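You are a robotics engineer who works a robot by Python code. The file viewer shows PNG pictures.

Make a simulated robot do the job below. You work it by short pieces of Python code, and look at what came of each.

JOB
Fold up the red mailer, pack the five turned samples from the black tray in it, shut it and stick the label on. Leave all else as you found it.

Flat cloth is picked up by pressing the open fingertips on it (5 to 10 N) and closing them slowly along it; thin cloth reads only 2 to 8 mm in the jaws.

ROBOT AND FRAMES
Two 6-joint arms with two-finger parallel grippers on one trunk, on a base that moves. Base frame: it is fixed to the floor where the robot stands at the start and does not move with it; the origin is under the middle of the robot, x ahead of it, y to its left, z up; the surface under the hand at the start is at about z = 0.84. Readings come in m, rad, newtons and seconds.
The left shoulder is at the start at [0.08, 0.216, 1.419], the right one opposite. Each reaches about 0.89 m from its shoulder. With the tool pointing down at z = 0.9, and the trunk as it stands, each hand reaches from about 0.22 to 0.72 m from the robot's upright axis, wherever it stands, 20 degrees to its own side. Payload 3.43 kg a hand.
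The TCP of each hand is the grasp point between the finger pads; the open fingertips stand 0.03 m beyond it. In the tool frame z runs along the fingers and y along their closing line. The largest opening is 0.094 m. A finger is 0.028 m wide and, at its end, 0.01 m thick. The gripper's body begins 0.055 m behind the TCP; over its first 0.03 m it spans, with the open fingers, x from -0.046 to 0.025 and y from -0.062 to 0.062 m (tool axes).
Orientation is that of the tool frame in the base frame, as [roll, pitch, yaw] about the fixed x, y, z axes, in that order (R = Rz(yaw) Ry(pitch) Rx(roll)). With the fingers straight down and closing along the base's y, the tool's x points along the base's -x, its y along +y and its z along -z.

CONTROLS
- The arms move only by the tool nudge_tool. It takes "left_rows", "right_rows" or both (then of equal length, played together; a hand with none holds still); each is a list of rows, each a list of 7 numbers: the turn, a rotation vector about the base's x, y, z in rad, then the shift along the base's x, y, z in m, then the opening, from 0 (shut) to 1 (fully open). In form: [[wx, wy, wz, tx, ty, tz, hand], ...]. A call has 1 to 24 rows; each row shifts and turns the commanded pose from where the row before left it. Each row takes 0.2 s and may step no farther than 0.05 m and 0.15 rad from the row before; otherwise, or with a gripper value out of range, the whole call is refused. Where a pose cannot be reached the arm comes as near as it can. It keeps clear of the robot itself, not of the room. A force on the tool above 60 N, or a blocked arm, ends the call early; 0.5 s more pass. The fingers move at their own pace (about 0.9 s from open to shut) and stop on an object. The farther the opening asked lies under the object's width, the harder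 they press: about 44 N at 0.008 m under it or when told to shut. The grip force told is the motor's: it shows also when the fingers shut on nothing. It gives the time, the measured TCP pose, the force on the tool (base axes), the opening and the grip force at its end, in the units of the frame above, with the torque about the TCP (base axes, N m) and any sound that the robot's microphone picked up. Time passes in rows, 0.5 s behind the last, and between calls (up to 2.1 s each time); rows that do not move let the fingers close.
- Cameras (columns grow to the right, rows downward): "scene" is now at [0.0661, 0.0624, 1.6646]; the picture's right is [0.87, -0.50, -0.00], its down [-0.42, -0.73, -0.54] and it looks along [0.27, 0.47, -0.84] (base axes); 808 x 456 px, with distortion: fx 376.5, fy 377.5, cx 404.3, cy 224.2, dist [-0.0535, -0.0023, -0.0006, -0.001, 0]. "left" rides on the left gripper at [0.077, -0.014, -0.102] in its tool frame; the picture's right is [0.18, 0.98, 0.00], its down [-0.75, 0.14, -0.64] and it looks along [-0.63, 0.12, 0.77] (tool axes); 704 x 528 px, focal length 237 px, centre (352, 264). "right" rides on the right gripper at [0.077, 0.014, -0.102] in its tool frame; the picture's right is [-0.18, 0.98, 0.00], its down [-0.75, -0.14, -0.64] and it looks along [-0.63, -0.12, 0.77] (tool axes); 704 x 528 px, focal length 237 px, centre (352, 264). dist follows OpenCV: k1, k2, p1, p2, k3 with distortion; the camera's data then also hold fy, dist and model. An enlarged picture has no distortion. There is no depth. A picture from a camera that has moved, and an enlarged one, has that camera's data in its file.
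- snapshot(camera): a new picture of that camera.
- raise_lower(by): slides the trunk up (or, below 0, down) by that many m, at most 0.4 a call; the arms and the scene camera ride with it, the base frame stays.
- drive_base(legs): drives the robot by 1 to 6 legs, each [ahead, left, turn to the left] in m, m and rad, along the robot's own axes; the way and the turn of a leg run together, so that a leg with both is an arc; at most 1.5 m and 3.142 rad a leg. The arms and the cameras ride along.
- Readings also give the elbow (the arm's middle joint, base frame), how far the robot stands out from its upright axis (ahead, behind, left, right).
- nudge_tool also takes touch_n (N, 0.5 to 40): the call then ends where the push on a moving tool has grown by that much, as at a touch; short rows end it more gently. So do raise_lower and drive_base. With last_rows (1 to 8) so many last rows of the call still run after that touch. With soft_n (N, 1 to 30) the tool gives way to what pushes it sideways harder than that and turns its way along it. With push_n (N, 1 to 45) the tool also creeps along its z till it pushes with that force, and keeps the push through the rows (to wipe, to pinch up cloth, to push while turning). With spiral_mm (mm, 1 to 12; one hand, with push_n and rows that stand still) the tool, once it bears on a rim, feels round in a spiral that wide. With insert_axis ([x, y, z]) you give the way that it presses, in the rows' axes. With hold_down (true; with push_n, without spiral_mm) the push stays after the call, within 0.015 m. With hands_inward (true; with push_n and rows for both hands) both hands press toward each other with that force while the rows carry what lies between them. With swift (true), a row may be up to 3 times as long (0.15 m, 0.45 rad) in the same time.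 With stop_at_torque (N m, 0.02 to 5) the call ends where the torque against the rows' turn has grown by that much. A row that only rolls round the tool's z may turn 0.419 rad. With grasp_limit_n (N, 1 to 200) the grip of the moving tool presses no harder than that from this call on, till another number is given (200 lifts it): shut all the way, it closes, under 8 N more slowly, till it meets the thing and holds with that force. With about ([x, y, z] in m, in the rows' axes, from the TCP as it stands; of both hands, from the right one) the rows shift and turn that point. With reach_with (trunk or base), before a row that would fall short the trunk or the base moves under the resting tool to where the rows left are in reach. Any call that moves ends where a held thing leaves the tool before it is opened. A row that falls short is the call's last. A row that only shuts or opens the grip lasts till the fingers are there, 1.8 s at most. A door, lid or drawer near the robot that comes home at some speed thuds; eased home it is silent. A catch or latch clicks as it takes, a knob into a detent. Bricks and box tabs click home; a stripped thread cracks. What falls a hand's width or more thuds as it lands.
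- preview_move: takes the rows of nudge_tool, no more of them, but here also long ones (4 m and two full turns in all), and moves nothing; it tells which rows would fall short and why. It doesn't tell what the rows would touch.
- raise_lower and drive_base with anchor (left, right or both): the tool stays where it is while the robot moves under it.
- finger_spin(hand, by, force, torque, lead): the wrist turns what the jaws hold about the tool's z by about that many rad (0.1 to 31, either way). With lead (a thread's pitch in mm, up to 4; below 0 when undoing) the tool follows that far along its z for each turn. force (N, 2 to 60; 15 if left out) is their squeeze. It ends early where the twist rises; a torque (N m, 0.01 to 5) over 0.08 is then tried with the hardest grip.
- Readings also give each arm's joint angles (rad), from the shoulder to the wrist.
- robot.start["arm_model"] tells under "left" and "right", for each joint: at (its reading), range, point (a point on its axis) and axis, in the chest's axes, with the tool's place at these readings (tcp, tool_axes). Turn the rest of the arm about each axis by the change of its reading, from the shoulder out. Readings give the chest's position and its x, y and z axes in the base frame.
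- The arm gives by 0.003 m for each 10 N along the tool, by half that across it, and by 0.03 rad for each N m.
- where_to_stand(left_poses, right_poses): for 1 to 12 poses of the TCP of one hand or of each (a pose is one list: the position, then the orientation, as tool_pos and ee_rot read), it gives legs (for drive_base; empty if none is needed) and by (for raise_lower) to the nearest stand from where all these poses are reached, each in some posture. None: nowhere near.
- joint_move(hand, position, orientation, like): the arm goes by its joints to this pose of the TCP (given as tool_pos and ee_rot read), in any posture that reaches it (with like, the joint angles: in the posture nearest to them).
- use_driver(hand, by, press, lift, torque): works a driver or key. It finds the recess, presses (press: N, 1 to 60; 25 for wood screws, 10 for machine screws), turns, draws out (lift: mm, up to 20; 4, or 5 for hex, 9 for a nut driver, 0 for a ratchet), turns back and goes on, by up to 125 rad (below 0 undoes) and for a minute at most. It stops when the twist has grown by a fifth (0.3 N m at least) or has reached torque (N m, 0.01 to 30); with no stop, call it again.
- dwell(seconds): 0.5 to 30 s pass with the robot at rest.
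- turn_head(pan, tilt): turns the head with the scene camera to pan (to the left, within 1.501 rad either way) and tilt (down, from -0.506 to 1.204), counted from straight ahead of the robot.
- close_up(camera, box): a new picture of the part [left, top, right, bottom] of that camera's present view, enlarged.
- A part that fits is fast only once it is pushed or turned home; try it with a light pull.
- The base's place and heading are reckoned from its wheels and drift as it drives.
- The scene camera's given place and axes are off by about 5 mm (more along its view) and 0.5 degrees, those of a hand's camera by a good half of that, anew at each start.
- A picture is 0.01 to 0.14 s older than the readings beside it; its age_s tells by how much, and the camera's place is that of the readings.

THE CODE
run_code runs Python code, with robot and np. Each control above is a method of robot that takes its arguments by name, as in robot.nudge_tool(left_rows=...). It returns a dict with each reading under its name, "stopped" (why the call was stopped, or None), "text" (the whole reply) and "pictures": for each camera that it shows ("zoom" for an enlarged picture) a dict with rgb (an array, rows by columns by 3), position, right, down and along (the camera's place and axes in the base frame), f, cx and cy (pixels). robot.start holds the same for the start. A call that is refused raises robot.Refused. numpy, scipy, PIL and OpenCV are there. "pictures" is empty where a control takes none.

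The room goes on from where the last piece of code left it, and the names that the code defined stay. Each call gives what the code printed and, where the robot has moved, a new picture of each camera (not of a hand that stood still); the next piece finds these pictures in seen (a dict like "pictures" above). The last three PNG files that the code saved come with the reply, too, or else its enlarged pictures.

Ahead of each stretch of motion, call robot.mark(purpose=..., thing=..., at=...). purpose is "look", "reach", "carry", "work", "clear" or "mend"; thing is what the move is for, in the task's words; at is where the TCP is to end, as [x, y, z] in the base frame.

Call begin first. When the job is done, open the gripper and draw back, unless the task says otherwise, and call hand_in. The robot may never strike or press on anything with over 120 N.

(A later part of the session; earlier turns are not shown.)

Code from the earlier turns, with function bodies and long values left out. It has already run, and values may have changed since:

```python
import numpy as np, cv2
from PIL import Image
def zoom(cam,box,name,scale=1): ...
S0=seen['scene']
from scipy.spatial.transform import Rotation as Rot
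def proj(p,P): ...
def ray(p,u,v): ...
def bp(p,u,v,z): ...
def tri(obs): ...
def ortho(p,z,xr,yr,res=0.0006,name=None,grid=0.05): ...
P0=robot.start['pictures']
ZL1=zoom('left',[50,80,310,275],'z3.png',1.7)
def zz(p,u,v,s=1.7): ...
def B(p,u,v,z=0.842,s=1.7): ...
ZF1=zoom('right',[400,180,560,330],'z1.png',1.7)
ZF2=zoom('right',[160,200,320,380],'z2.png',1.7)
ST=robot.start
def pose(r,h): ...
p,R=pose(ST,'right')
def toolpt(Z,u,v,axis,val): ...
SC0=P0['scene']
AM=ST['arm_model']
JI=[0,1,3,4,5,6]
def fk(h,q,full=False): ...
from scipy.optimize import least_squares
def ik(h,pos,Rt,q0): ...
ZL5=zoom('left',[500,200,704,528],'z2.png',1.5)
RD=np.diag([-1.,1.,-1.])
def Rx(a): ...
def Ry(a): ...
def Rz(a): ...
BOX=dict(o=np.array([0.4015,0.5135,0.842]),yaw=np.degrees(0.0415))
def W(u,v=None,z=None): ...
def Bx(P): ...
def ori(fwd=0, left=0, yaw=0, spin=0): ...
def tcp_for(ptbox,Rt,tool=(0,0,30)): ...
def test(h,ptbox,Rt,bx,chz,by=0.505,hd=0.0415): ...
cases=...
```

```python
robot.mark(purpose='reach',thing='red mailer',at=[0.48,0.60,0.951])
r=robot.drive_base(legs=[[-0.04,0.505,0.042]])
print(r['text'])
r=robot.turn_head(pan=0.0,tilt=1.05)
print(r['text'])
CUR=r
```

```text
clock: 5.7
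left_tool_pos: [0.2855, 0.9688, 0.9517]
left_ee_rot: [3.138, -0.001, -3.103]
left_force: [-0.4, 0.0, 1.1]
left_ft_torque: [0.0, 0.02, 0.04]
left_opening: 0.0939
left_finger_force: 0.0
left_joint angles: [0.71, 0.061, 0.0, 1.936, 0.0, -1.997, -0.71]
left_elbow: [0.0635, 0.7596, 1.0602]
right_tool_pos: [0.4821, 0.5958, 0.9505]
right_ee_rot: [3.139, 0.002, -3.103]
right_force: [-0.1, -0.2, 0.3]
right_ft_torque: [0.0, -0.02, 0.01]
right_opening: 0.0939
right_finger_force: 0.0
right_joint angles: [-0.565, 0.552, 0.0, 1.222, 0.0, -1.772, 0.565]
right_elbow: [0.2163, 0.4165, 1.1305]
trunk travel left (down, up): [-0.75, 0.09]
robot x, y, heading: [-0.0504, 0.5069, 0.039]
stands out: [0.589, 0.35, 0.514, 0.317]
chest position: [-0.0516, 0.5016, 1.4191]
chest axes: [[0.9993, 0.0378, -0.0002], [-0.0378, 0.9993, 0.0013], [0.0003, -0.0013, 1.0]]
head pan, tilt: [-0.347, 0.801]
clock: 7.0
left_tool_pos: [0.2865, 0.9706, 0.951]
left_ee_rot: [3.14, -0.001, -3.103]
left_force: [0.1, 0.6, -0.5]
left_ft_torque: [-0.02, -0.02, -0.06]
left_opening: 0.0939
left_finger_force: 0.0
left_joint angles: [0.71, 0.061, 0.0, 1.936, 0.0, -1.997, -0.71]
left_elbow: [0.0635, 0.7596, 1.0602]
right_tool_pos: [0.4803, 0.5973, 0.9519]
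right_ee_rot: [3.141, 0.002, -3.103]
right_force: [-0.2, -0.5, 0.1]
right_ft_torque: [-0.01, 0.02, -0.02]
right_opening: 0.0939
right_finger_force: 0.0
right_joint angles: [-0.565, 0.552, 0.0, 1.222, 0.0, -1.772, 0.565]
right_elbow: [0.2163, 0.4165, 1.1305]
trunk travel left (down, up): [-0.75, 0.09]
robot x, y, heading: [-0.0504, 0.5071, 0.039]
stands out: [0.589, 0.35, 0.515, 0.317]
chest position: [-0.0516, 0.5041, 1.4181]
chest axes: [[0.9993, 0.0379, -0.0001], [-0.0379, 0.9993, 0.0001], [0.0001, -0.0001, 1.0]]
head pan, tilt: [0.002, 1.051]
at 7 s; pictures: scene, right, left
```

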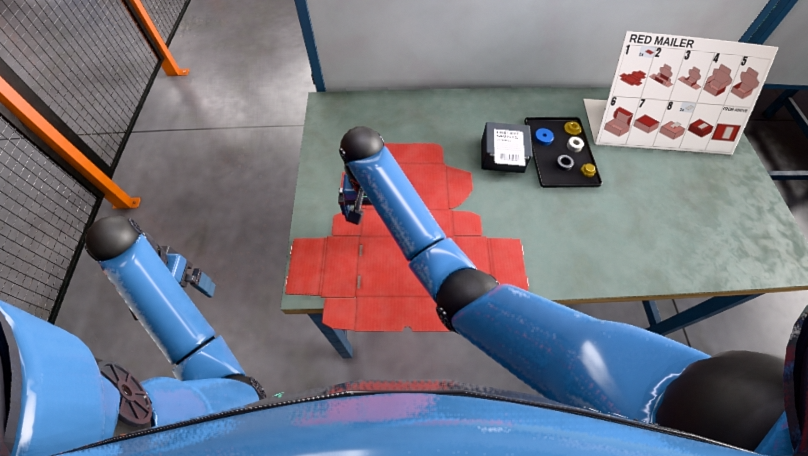

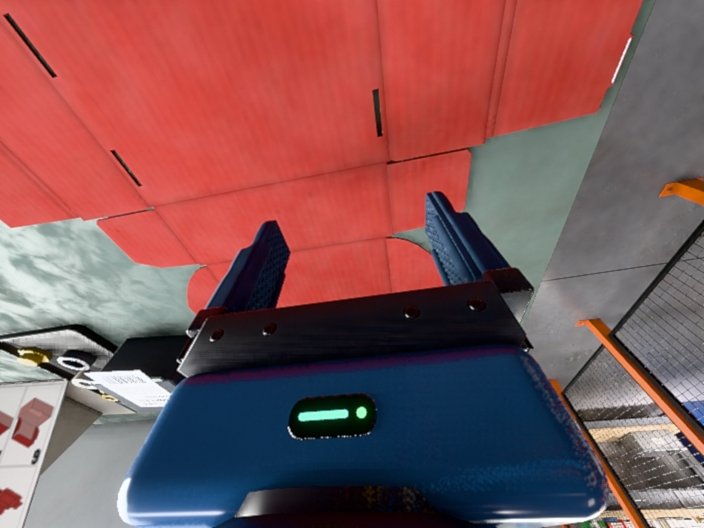

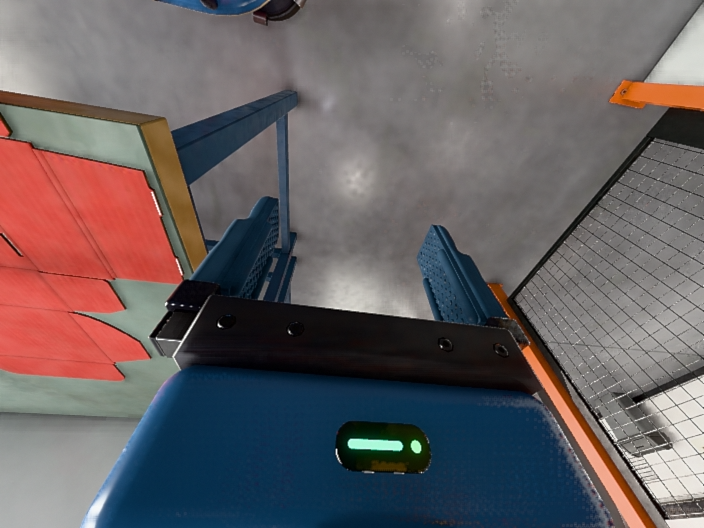

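```python
S1=dict(seen)
def HT(p,axis,deg):
    T=np.eye(4);Rm=Rot.from_rotvec(np.array(axis,float)*np.radians(deg)).as_matrix();T[:3,:3]=Rm;T[:3,3]=np.array(p)-Rm@np.array(p);return T
PAN={'base':(None,None,None,[(-77,-118),(-77,118),(77,118),(77,-118)]),
'front':('base',(-77,0,0),(0,1,0),[(-77,-115),(-154.5,-115),(-154.5,-11),(-144,0),(-154.5,11),(-154.5,115),(-77,115)]),
'back':('base',(77,0,0),(0,-1,0),[(77,-115),(154.5,-115),(154.5,115),(77,115)]),
'lid':('back',(155.5,0,0),(0,-1,0),[(155.5,-107.5),(303,-107.5),(303,107.5),(155.5,107.5)]),
'tuck':('lid',(304,0,0),(0,-1,0),[(304,-102.3),(358,-102),(371,-97),(376,-85),(376,85),(371,97),(358,102),(304,102.3)])}
for s,n in((1,'L'),(-1,'R')):
    ax=(s,0,0)
    PAN['eF'+n]=('front',(0,115.3*s,0),ax,[(-80,115.3*s),(-152.3,115.3*s),(-149,162.3*s),(-136.8,187*s),(-84,187*s),(-80,183.5*s)])
    PAN['eB'+n]=('back',(0,115.3*s,0),ax,[(80,115.3*s),(152.3,115.3*s),(149,162.3*s),(136.8,187*s),(84,187*s),(80,183.5*s)])
    PAN['o'+n]=('base',(0,118*s,0),ax,[(-77,118*s),(-78,196.5*s),(78,196.5*s),(77,118*s)])
    PAN['s'+n]=('o'+n,(0,196.7*s,0),ax,[(-74,196.7*s),(-74,202.3*s),(74,202.3*s),(74,196.7*s)])
    PAN['i'+n]=('s'+n,(0,202.3*s,0),ax,[(-74,202.3*s),(-70.8,279*s),(-54.5,279*s),(-53.5,282*s),(-27.5,282*s),(-26.5,279*s),(26.5,279*s),(27.5,282*s),(53.5,282*s),(54.5,279*s),(70.8,279*s),(74,202.3*s)])
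    PAN['d'+n]=('lid',(0,108*s,0),ax,[(157,108*s),(158.5,117*s),(166,133*s),(188,155*s),(220.5,175.6*s),(272.5,175.8*s),(296.5,108*s)])
    PAN['sl1'+n]=('base',None,None,[(-56.4,109.6*s),(-24.6,109.6*s),(-24.6,114.1*s),(-56.4,114.1*s)])
    PAN['sl2'+n]=('base',None,None,[(56.4,109.6*s),(24.6,109.6*s),(24.6,114.1*s),(56.4,114.1*s)])
ANG={}
def PT(n,A=None):
    A=ANG if A is None else A
    par,p,ax,_=PAN[n]
    if par is None: return np.eye(4)
    return PT(par,A) if p is None else PT(par,A)@HT(p,ax,A.get(n,0))
def PP(n,pts=None,A=None):
    pts=np.array([(*x,0) if len(x)==2 else x for x in (PAN[n][3] if pts is None else pts)],float);T=PT(n,A)
    return pts@T[:3,:3].T+T[:3,3]
def overlay(p,name=None,A=None,s=1.6,only=None,extra=[]):
    im=cv2.resize(p['rgb'],None,fx=s,fy=s,interpolation=cv2.INTER_CUBIC)
    polys=[W(PP(n,None,A)) for n in PAN if only is None or n in only]+list(extra)
    for P in polys:
        P=np.vstack([P,P[:1]])
        for a,b in zip(P[:-1],P[1:]):
            uv=proj(p,np.linspace(a,b,8))
            if (np.abs(uv)<4000).all(): cv2.polylines(im,[np.round(((uv+0.5)*s-0.5)*16).astype(np.int32)],False,(255,255,0),1,cv2.LINE_AA,4)
    if name: Image.fromarray(im).save(name)
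    return im
ZA=zoom('scene',[275,130,545,340],'z1.png');overlay(ZA,'z1.png',s=1.7)
overlay(seen['right'],'z2.png',s=1.9)
ZT=zoom('scene',[470,105,620,195],'z3.png',1.7)
```

```text
at 7 s; pictures: z1.png, z2.png, z3.png
```

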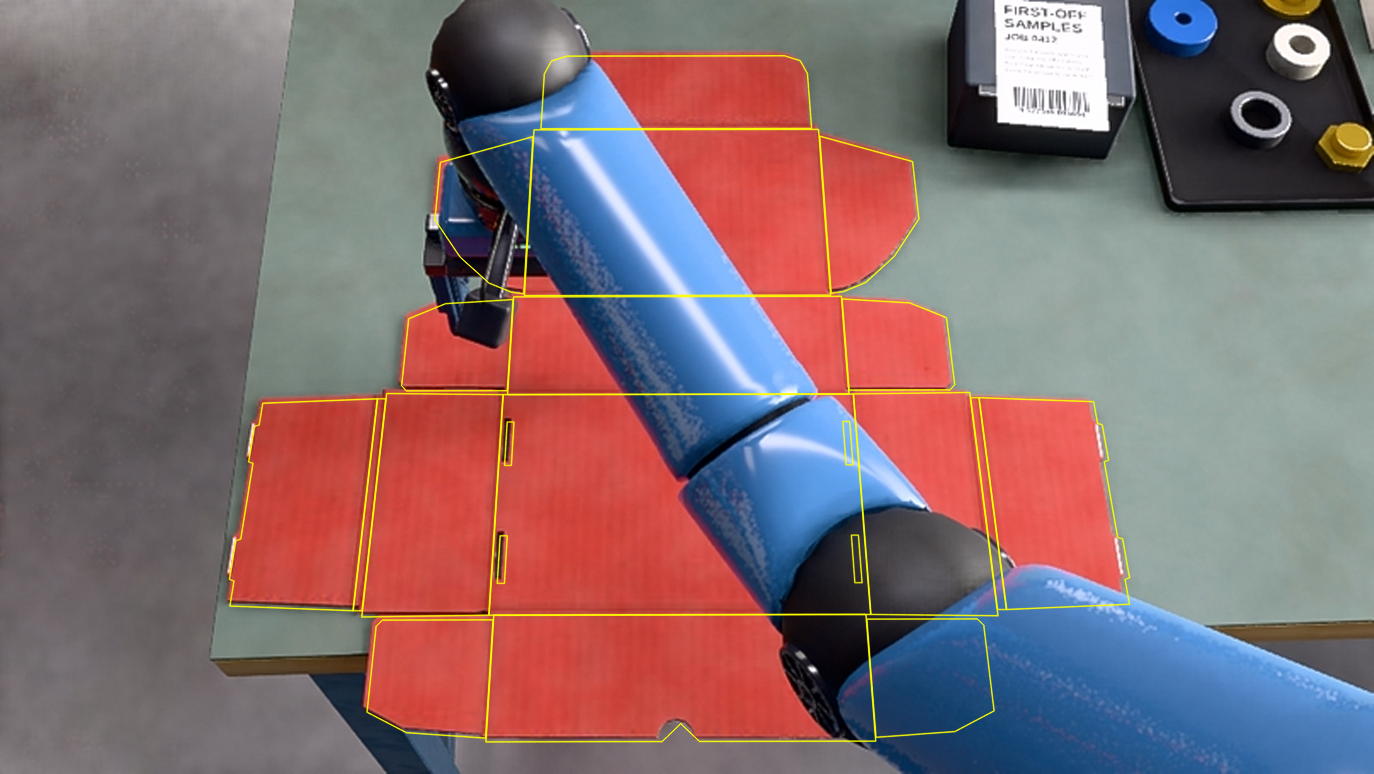

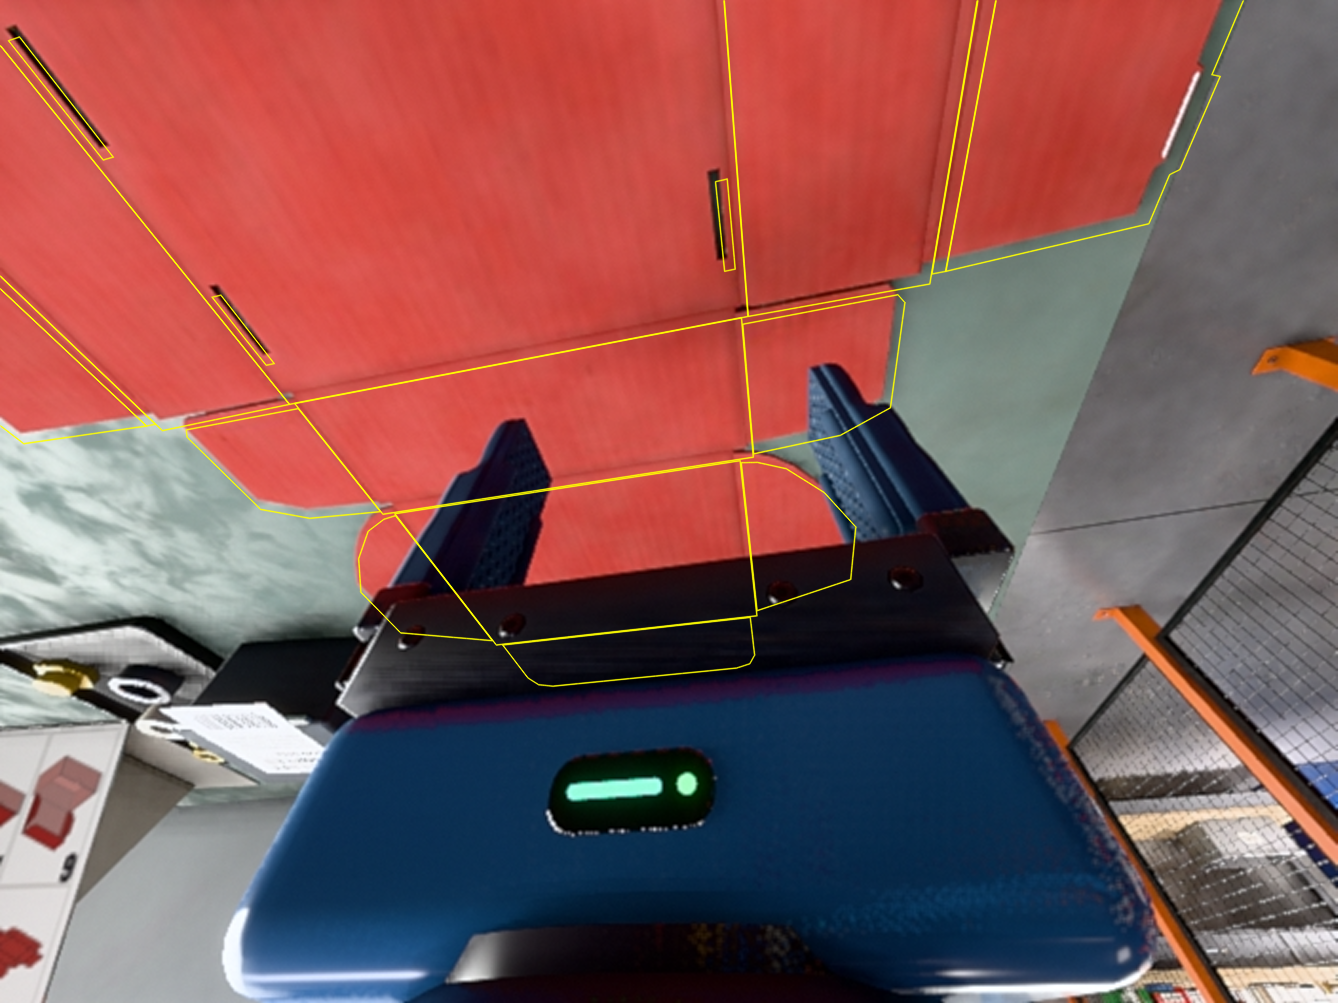

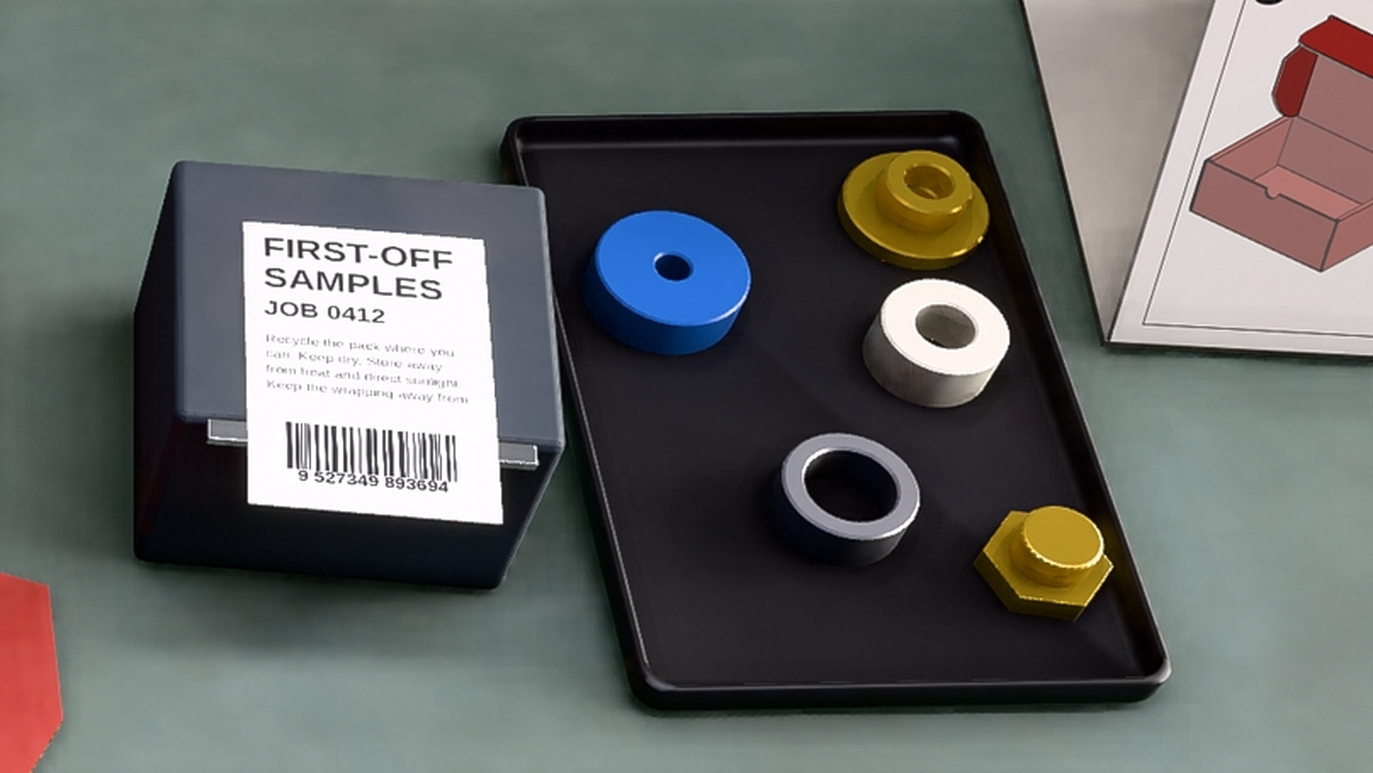

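```python
from scipy.spatial.transform import Slerp
from scipy.interpolate import PchipInterpolator
GRIP={'left':1.0,'right':1.0}
def cur(h): return pose(CUR,h)
def tipB(h,tool=(0,0,30)):
    p,R=cur(h); return np.round(Bx(p+R@(np.array(tool)/1000.)),1)
def K(pt,Rt,g=None,tool=(0,0,30)): return (tcp_for(pt,Rt,tool),Rt,g)
def sample(h,keys,n=None,step=0.035,astep=0.11,ease=True,start=None):
    p0,R0=cur(h) if start is None else start
    Ps=[p0]+[k[0] for k in keys];Rs=[R0]+[k[1] for k in keys];G=[GRIP[h]]
    for k in keys: G.append(G[-1] if k[2] is None else k[2])
    d=[max(np.linalg.norm(Ps[i+1]-Ps[i])/step,Rot.from_matrix(Rs[i+1]@Rs[i].T).magnitude()/astep,abs(G[i+1]-G[i])*3,1e-3) for i in range(len(keys))]
    t=np.r_[0,np.cumsum(d)]
    if n is None: n=max(1,int(np.ceil(t[-1]*(1.15 if ease else 1))))
    x=np.arange(1,n+1)/n
    if ease: x=x-0.35*np.sin(2*np.pi*x)/(2*np.pi)
    x=np.clip(x*t[-1],0,t[-1])
    P=PchipInterpolator(t,np.array(Ps))(x) if len(keys)>1 else np.array([Ps[0]+(Ps[1]-Ps[0])*a/t[-1] for a in x])
    Rr=Slerp(t,Rot.from_matrix(Rs))(x).as_matrix(); g=np.interp(x,t,G)
    rows=[];pp,RR=p0,R0
    for a,b,c in zip(P,Rr,g):
        rows.append([*map(float,Rot.from_matrix(b@RR.T).as_rotvec()),*map(float,a-pp),float(np.clip(c,0,1))]);pp,RR=a,b
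    return rows
def show(r):
    out=['t=%.1f stopped=%s'%(r['clock'],r['stopped'])]
    for h in('left','right'):
        out.append('%s tip %s F %s T %s open %.4f grip %.1f'%(h,tipB(h),np.round(np.array(r[h+'_force'])@Rz(BOX['yaw']),1),r[h+'_ft_torque'],r[h+'_opening'],r[h+'_finger_force']))
    known=('clock','left_','right_','trunk travel','robot x','stands out','chest ','head pan')
    out+=[l for l in r['text'].split('\n') if not l.startswith(known)]
    out.append('chest z %.3f'%r['chest position'][2])
    print('\n'.join(out))
def plan(left=None,right=None,n=None,hold=0,**kw):
    ks={h:k for h,k in(('left',left),('right',right)) if k is not None}
    if n is None: n=max(len(sample(h,k,**kw)) for h,k in ks.items())
    rows={h+'_rows':sample(h,k,n,**kw) for h,k in ks.items()}
    for v in rows.values(): v+= [[0,0,0,0,0,0,v[-1][6]] for _ in range(hold)]
    return rows
def run(rows,quiet=False,**kw):
    global CUR
    n=len(next(iter(rows.values())))
    for i in range(0,n,24):
        part={k:v[i:i+24] for k,v in rows.items()}
        CUR=robot.nudge_tool(**part,**kw)
        for k,v in part.items(): GRIP[k[:-5]]=v[-1][6]
        if CUR['stopped']: break
    if not quiet: show(CUR)
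    return CUR
def prev(rows):
    n=len(next(iter(rows.values())))
    print(n,'rows:',robot.preview_move(**{k:v[:24] for k,v in rows.items()})['text'])
def mark(purpose,thing,key): robot.mark(purpose=purpose,thing=thing,at=[float(a) for a in key[0]])
RF=ori(32)
kL=[K((-20,200,70),ori(),0.3),K((5,45,22),ori(),0)]
kR=[K((-110,-40,55),ori(22),0.2),K((-172,-60,10),RF,0)]
rows=plan(kL,kR);prev(rows)
```

```text
15 rows: every row is in reach
at 7 s; pictures: scene
```

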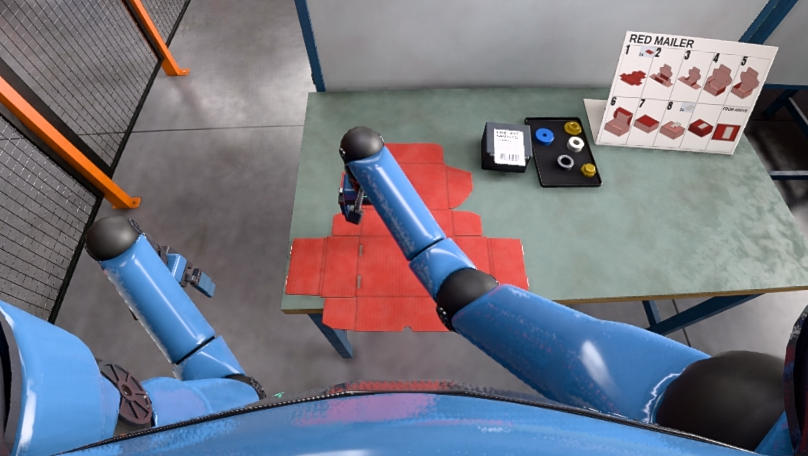

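```python
def tiles(cam):
    return [robot.close_up(camera=cam,box=b)['pictures']['zoom'] for b in ([0,0,380,285],[324,0,704,285],[0,150,380,435],[324,150,704,435])]
CAL=[]
def keep(h): CAL.append((h,cur(h),tiles(h)))
keep('left');keep('right')
mark('reach','red mailer: base and front wall',kR[-1])
run(rows)
keep('left');keep('right')
overlay(CAL[-2][2][0],'z1.png');overlay(CAL[-2][2][1],'z2.png');overlay(robot.snapshot(camera='right')['pictures']['right'],'z3.png')
```

```text
t=10.4 stopped=None
left tip [ 4.4 44.1 22.1] F [-0.7 -1.3  0.2] T [0.03, 0.02, 0.03] open 0.0000 grip 33.2
right tip [-171.8  -59.     8.8] F [-0.2  0.   0. ] T [0.05, -0.01, 0.01] open 0.0000 grip 34.2
left joints allow a turn about the tool's z of: [3.316, -2.443]
right joints allow a turn about the tool's z of: [1.745, -4.014]
chest z 1.418
at 10 s; pictures: scene, right, left, z1.png, z2.png, z3.png
```

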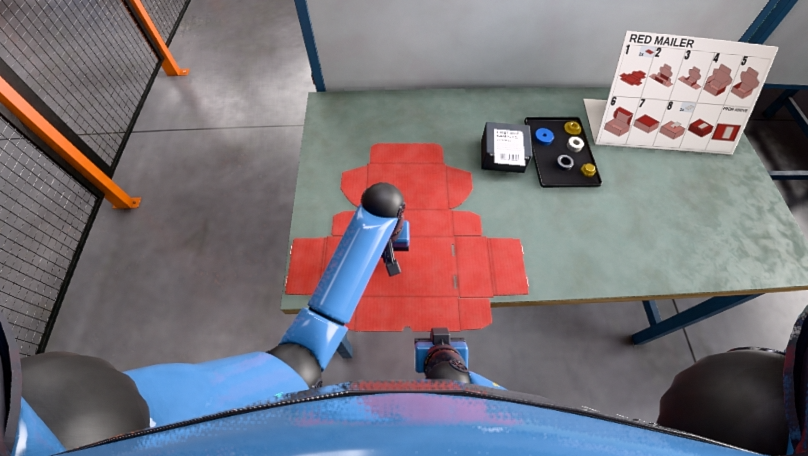

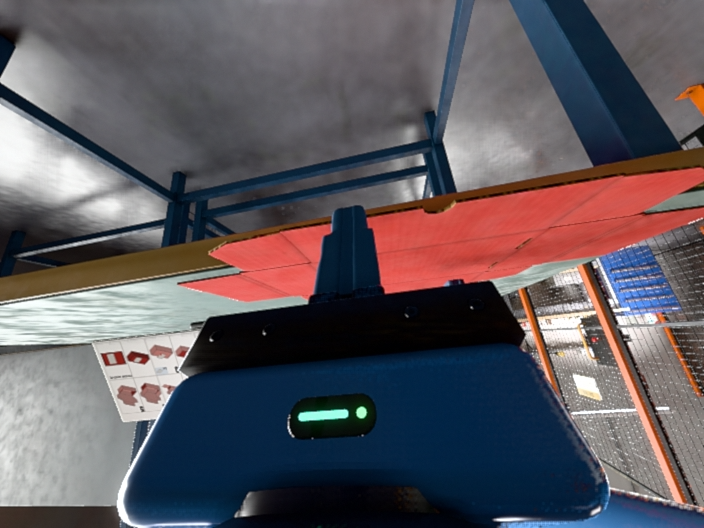

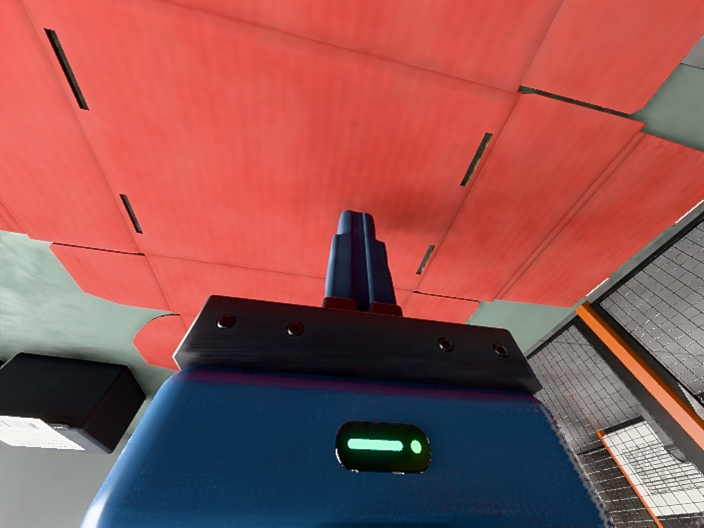

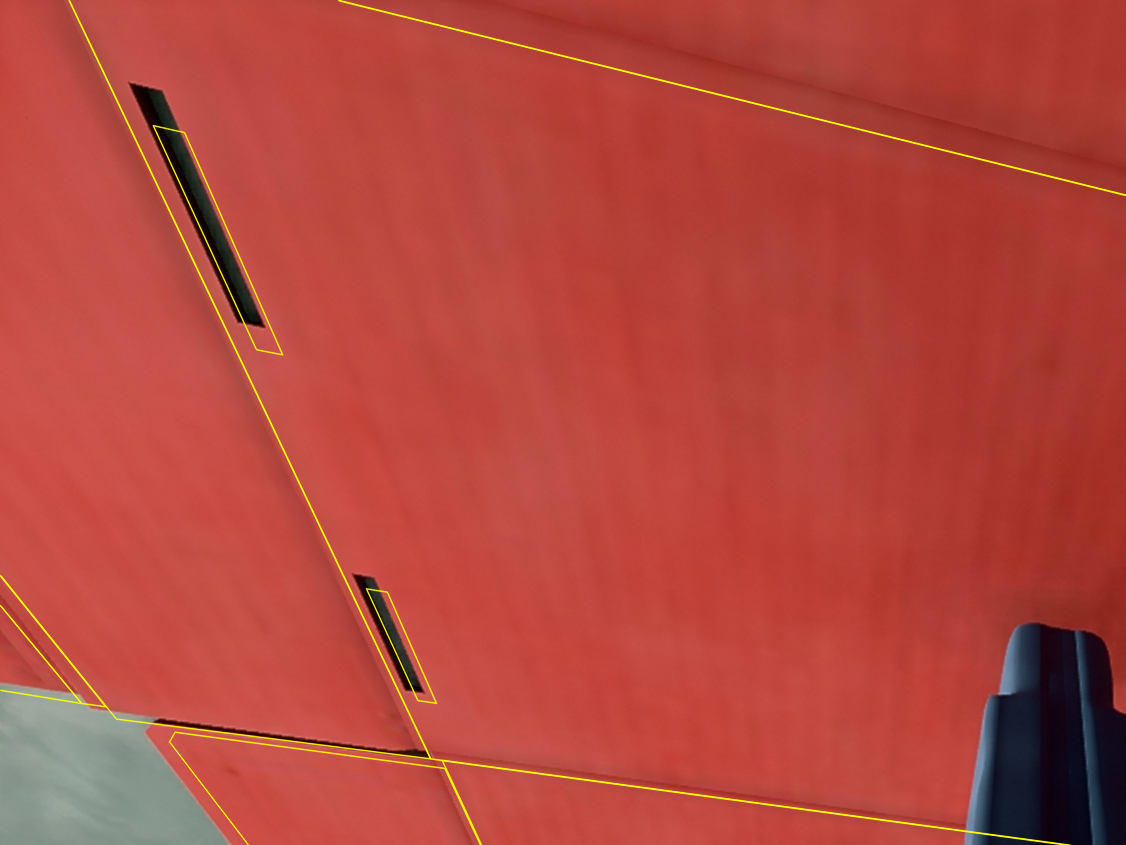

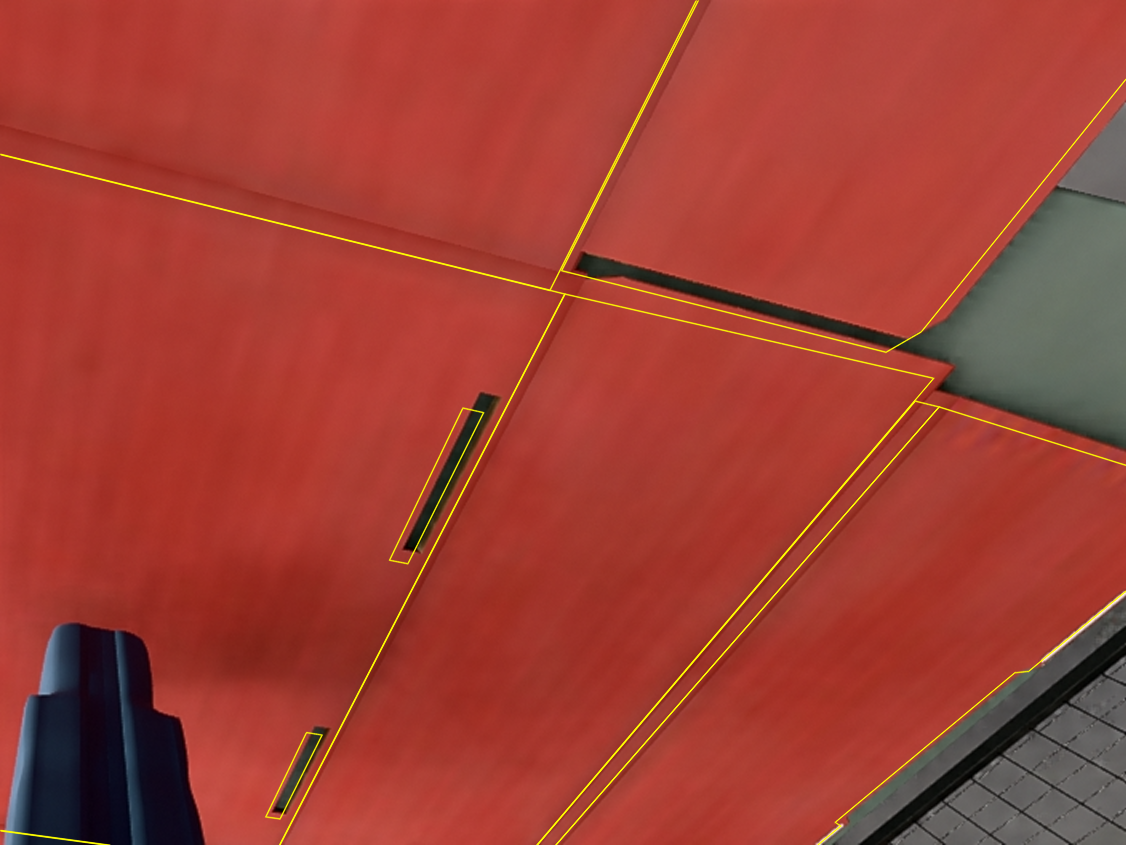

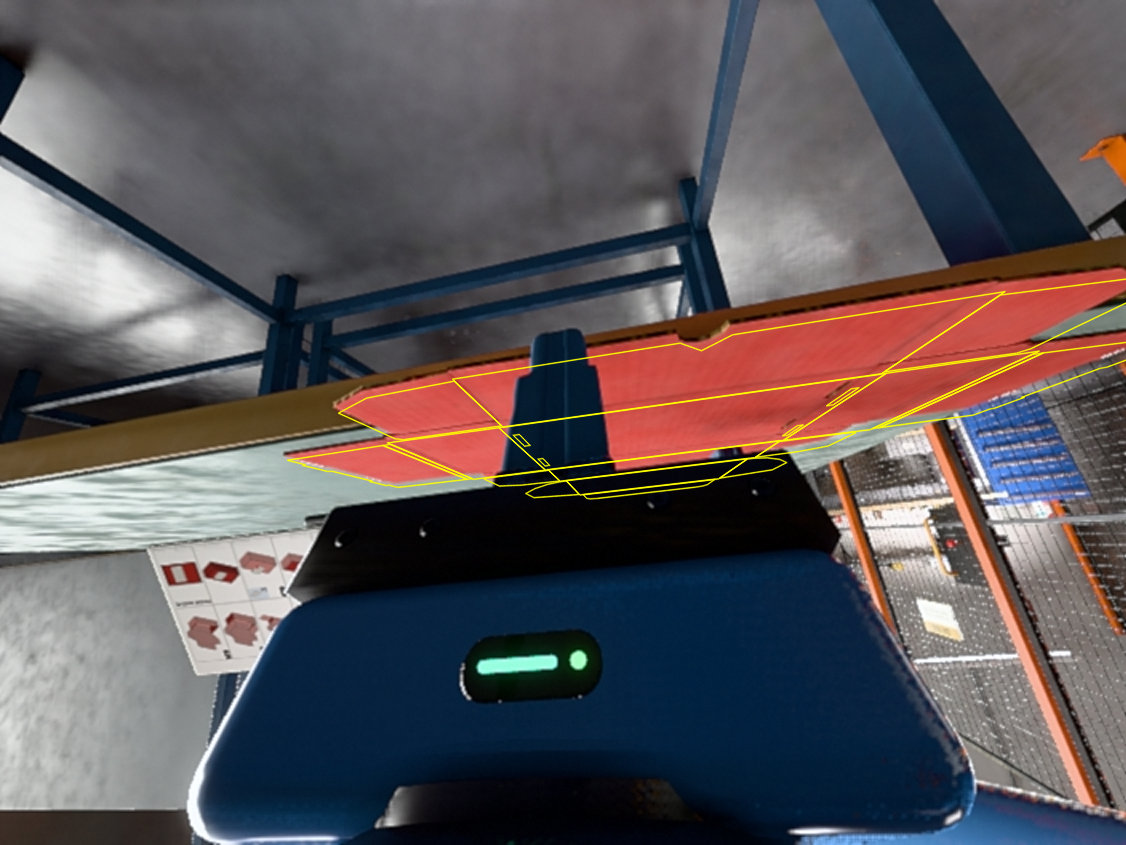

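```python
mark('work','red mailer: hold the base down',K((5,45,0),ori()))
run({'left_rows':[[0,0,0,0,0,-0.005,0]]*3+[[0,0,0,0,0,-0.002,0]]*7},touch_n=3)
run({'left_rows':[[0,0,0,0,0,0,0]]*4},push_n=15,hold_down=True)
keep('left')
```

```text
t=12.5 stopped=stopped in row 8 (left hand): the force on the tool changed by as much as was asked; the commanded pose now lies on the row's line, as far along as the tool got
left tip [ 3.8 43.4  2. ] F [0.4 0.6 0.5] T [0.02, 0.03, 0.02] open 0.0000 grip 33.1
right tip [-171.8  -60.2    9.1] F [ 0.1  0.6 -0.5] T [-0.01, -0.01, -0.02] open 0.0000 grip 34.4
left joints allow a turn about the tool's z of: [3.316, -2.443]
stopped in row 8 (left hand): the force on the tool changed by as much as was asked; the commanded pose now lies on the row's line, as far along as the tool got
chest z 1.419
t=13.4 stopped=None
left tip [ 3.7 43.4  1.9] F [-2.1  0.6 15.3] T [0.1, 0.15, 0.0] open 0.0000 grip 33.3
right tip [-172.3  -60.    10.7] F [ 0.6  0.2 -0.1] T [0.01, 0.01, 0.0] open 0.0000 grip 34.2
left joints allow a turn about the tool's z of: [3.316, -2.443]
chest z 1.418
at 13 s; pictures: scene, left, 055_zoom.png, 056_zoom.png, 057_zoom.png
```

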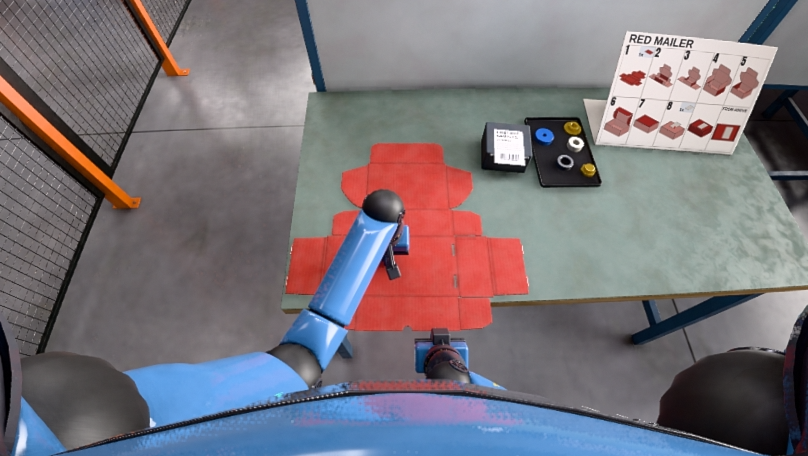

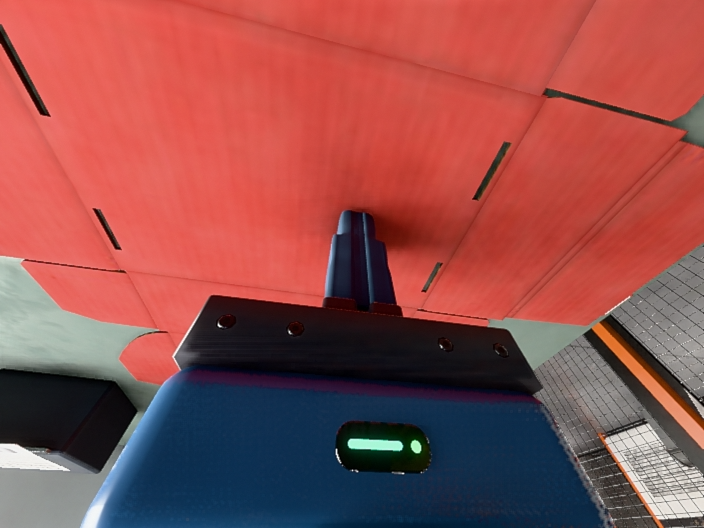

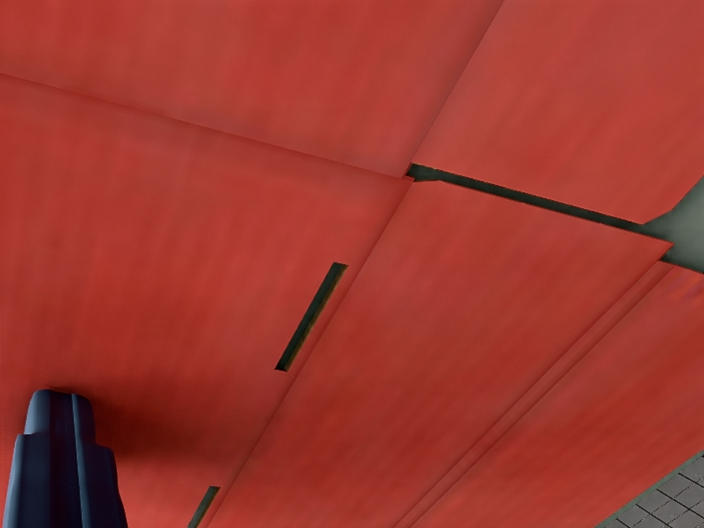

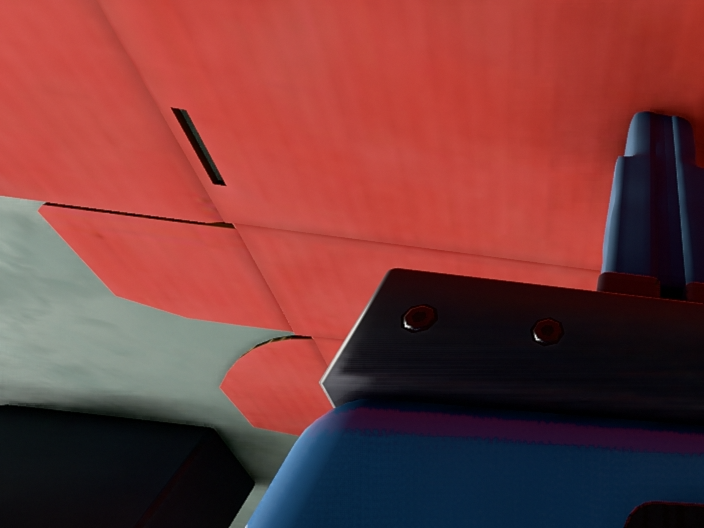

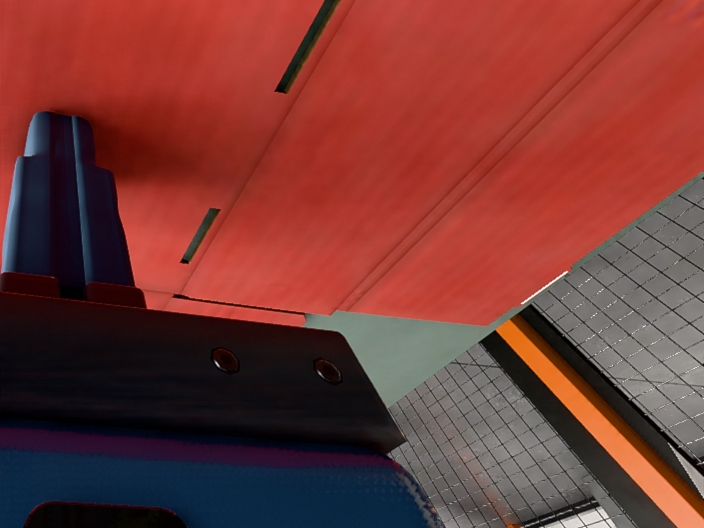

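```python
from scipy.ndimage import map_coordinates
BOX['o'][2]=0.844
def redness(rgb):
    a=cv2.GaussianBlur(rgb.astype(np.float32),(0,0),0.7); return a[...,0]-a[...,1]
# outline edges of the flat blank, with the inward (red) side to the left of a->b worked out from the panel's middle
def outline_pts():
    out=[]
    for n,(par,p,ax,poly) in PAN.items():
        if n in('base','lid','back'): continue
        poly=np.array(poly,float);c=poly.mean(0)
        for i in range(len(poly)):
            a,b=poly[i],poly[(i+1)%len(poly)];L=np.linalg.norm(b-a)
            if L<12 and not n.startswith('sl'): continue
            nr=np.array([-(b-a)[1],(b-a)[0]])/L
            if nr@(c-(a+b)/2)>0: nr=-nr
            if n.startswith('sl'): nr=-nr
            else:
                m=(a+b)/2+nr*4.5
                if any(cv2.pointPolygonTest(np.array(PAN[k][3],np.float32),(float(m[0]),float(m[1])),False)>=0 for k in PAN if not k.startswith('sl')): continue
                if n[0]=='d' and abs(a[0]-b[0])<40 and min(a[0],b[0])<200: continue
            k=max(1,int(L/8))
            for t in (np.arange(k)+.5)/k: out.append((*(a+(b-a)*t),*nr))
    return np.array(out)
OP=outline_pts();print(len(OP))
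CORR={'left':np.zeros(6),'right':np.zeros(6),'scene':np.zeros(6)}
def fix(p,cam,Rref=None,c=None):
    c=CORR[cam] if c is None else c
    if Rref is None: Rref=cur(cam)[1] if cam!='scene' else headR()
    q=dict(p);dR=Rot.from_rotvec(Rref@c[3:]).as_matrix()
    q['position']=p['position']+Rref@c[:3]
    for k in('right','down','along'): q[k]=dR@p[k]
    return q
def headR():
    pan,tilt=CUR['head pan, tilt'];return Rz(np.degrees(CUR['robot x, y, heading'][2]+pan))@Ry(np.degrees(tilt))
views=[(h,ps[1],t) for h,ps,ts in CAL for t in ts]
for b in ([275,130,420,240],[400,130,545,240],[275,225,420,340],[400,225,545,340]):
    views.append(('scene',headR(),robot.close_up(camera='scene',box=b)['pictures']['zoom']))
RED=[redness(v[2]['rgb']) for v in views]
def unpack(x): return x[:3],x[3],{'left':x[4:10],'right':x[10:16],'scene':x[16:22]}
def world(x,uv):
    b,sc,_=unpack(x);P=np.c_[uv*sc/1000,np.zeros(len(uv))]@Rz(np.degrees(b[2])).T;return P+np.array([b[0],b[1],0.844])
def match(x,rng):
    M=[]
    for (cam,Rr,p),red in zip(views,RED):
        q=fix(p,cam,Rr,unpack(x)[2][cam]);a=proj(q,world(x,OP[:,:2]));b=proj(q,world(x,OP[:,:2]+OP[:,2:]))
        tt=proj(q,world(x,OP[:,:2]+OP[:,[3,2]]*[1,-1]))-a
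        H,Wd=red.shape;ids=[];tg=[];ns=[]
        for i in range(len(OP)):
            if not(10<a[i,0]<Wd-10 and 10<a[i,1]<H-10): continue
            t=tt[i]/np.linalg.norm(tt[i]);n=np.array([-t[1],t[0]]);k=n@(b[i]-a[i]);n=n*np.sign(k);k=abs(k)
            if k<0.5: continue
            s=np.arange(-rng*k,rng*k,0.25);v=map_coordinates(red,[a[i,1]+s*n[1],a[i,0]+s*n[0]],order=1,mode='nearest')
            g=v[:-8]-v[8:]
            if len(g)<3: continue
            j=g.argmax()
            if g[j]<35 or j==0 or j==len(g)-1: continue
            ids.append(i);tg.append(a[i]+s[j+4]*n);ns.append(n/k)
        M.append((ids,np.array(tg),np.array(ns)))
    return M
def res(x,M):
    r=[]
    for (cam,Rr,p),(ids,tg,ns) in zip(views,M):
        if ids: r.append(((proj(fix(p,cam,Rr,unpack(x)[2][cam]),world(x,OP[ids,:2]))-tg)*ns).sum(1))
    sig=np.r_[[.002]*3,[.005]*3,[.002]*3,[.005]*3,[.005]*3,[.009]*3]
    return np.r_[np.concatenate(r),x[4:]/sig*1.5]
x=np.r_[0.3995,0.5135,0.0415,0.99,np.zeros(18)]
for rng in(5,4,3,2,1.5):
    M=match(x,rng);s=least_squares(res,x,args=(M,),loss='soft_l1',f_scale=0.5,x_scale=0.001);x=s.x
    print(rng,len(s.fun),np.median(np.abs(s.fun)).round(2),np.round(x[:4],4))
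print({k:np.round(v*1000,1) for k,v in unpack(x)[2].items()})
Image.new('RGB',(8,8)).save('z1.png')
```

```text
249
5 531 0.24 [0.3982 0.5123 0.0379 1.0026]
4 855 0.25 [0.3966 0.5123 0.0372 1.0045]
3 823 0.24 [0.3965 0.5125 0.0376 1.0046]
2 744 0.21 [0.3967 0.513  0.0371 1.0036]
1.5 678 0.17 [0.3971 0.5135 0.0365 1.0031]
{'left': array([ 0.8, -1.6, -1.4, -5.1,  0.5, -1.5]), 'right': array([ 0.8,  2.2, -7.4, -1.6, -2.1,  4. ]), 'scene': array([-7.6, -0.6,  0.6,  1.2,  5.4, -1.8])}
at 13 s; pictures: z1.png
```

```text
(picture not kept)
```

```python
FT=[('right',ZF1,274,80,1.7,(14,46.8,30)),('right',ZF1,273,318,1.7,(-14,46.8,30)),('right',ZF2,778,99,1.7,(14,-46.8,30)),('right',ZF2,850,263,1.7,(-14,-46.8,30)),
('left',ZL1,1050,546,1.7,(14,-46.8,30)),('left',ZL1,1052,718,1.7,(-14,-46.8,30)),('left',ZL5,402,60,1.5,(14,46.8,30)),('left',ZL5,364,140,1.5,(-14,46.8,30))]
def resF(x):
    r=[]
    for h,Z,u,v,s_,tp in FT:
        p,R=pose(ST,h);q=fix(Z,h,R,unpack(x)[2][h]);r.append(np.cross(ray(q,*zz(Z,u,v,s_)[1:]),p+R@np.array(tp)/1000-q['position'])*1000)
    return np.concatenate(r)
def res2(x,M):
    r=res(x,M);sp=r[-18:]
    return np.r_[np.sign(r[:-18])*np.sqrt(2*(np.sqrt(1+(r[:-18]/0.4)**2)-1))*0.4,sp*0.8,resF(x)*2]
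x=np.r_[0.398,0.5125,0.039,0.995,np.zeros(18)]
for rng in(4,3,2.5,2,2):
    M=match(x,rng);s=least_squares(res2,x,args=(M,),x_scale=0.001);x=s.x
    print(rng,len(s.fun),np.median(np.abs(s.fun)).round(2),np.round(x[:4],4))
print({k:np.round(v*1000,1) for k,v in unpack(x)[2].items()},np.round(resF(x),1))
CORR={k:v.copy() for k,v in unpack(x)[2].items()};BOX['o'][:2]=x[:2];BOX['yaw']=np.degrees(x[2])
def sheet(ims,name,cols=2):
    h=max(i.shape[0] for i in ims);w=max(i.shape[1] for i in ims);rows=-(-len(ims)//cols)
    o=np.zeros((h*rows,w*cols,3),np.uint8)
    for k,i in enumerate(ims): o[k//cols*h:k//cols*h+i.shape[0],k%cols*w:k%cols*w+i.shape[1]]=i
    Image.fromarray(o).save(name)
sheet([overlay(fix(views[i][2],views[i][0],views[i][1]),s=1) for i in(4,5,8,9)],'z1.png')
sheet([overlay(fix(views[i][2],views[i][0],views[i][1]),s=1) for i in(0,14,18,15)],'z2.png')
```

```text
4 418 0.43 [0.3938 0.5113 0.0384 0.9986]
3 668 0.29 [0.3934 0.5112 0.0378 1.0011]
2.5 649 0.28 [0.3933 0.5113 0.0376 1.0012]
2 628 0.26 [0.3933 0.5113 0.0372 1.0015]
2 627 0.25 [0.3932 0.5113 0.0372 1.0015]
{'left': array([ 4.6, -3.2, -0.9, -3.4,  0.7, -0.8]), 'right': array([ 1.7, -0. , -4.1, -5.3,  2.5,  2.5]), 'scene': array([-8. , -2.3, -2.9,  0.6,  5.5, -2.1])} [-0.7 -0.2 -0.4 -0.8  0.2 -0.5  0.3 -0.1  0.2  0.4 -0.9  0.7  1.9  1.2
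  0.7  1.7  0.3  1.2 -2.   1.  -0.5 -1.8  0.8 -0.9]
at 13 s; pictures: z1.png, z2.png
```

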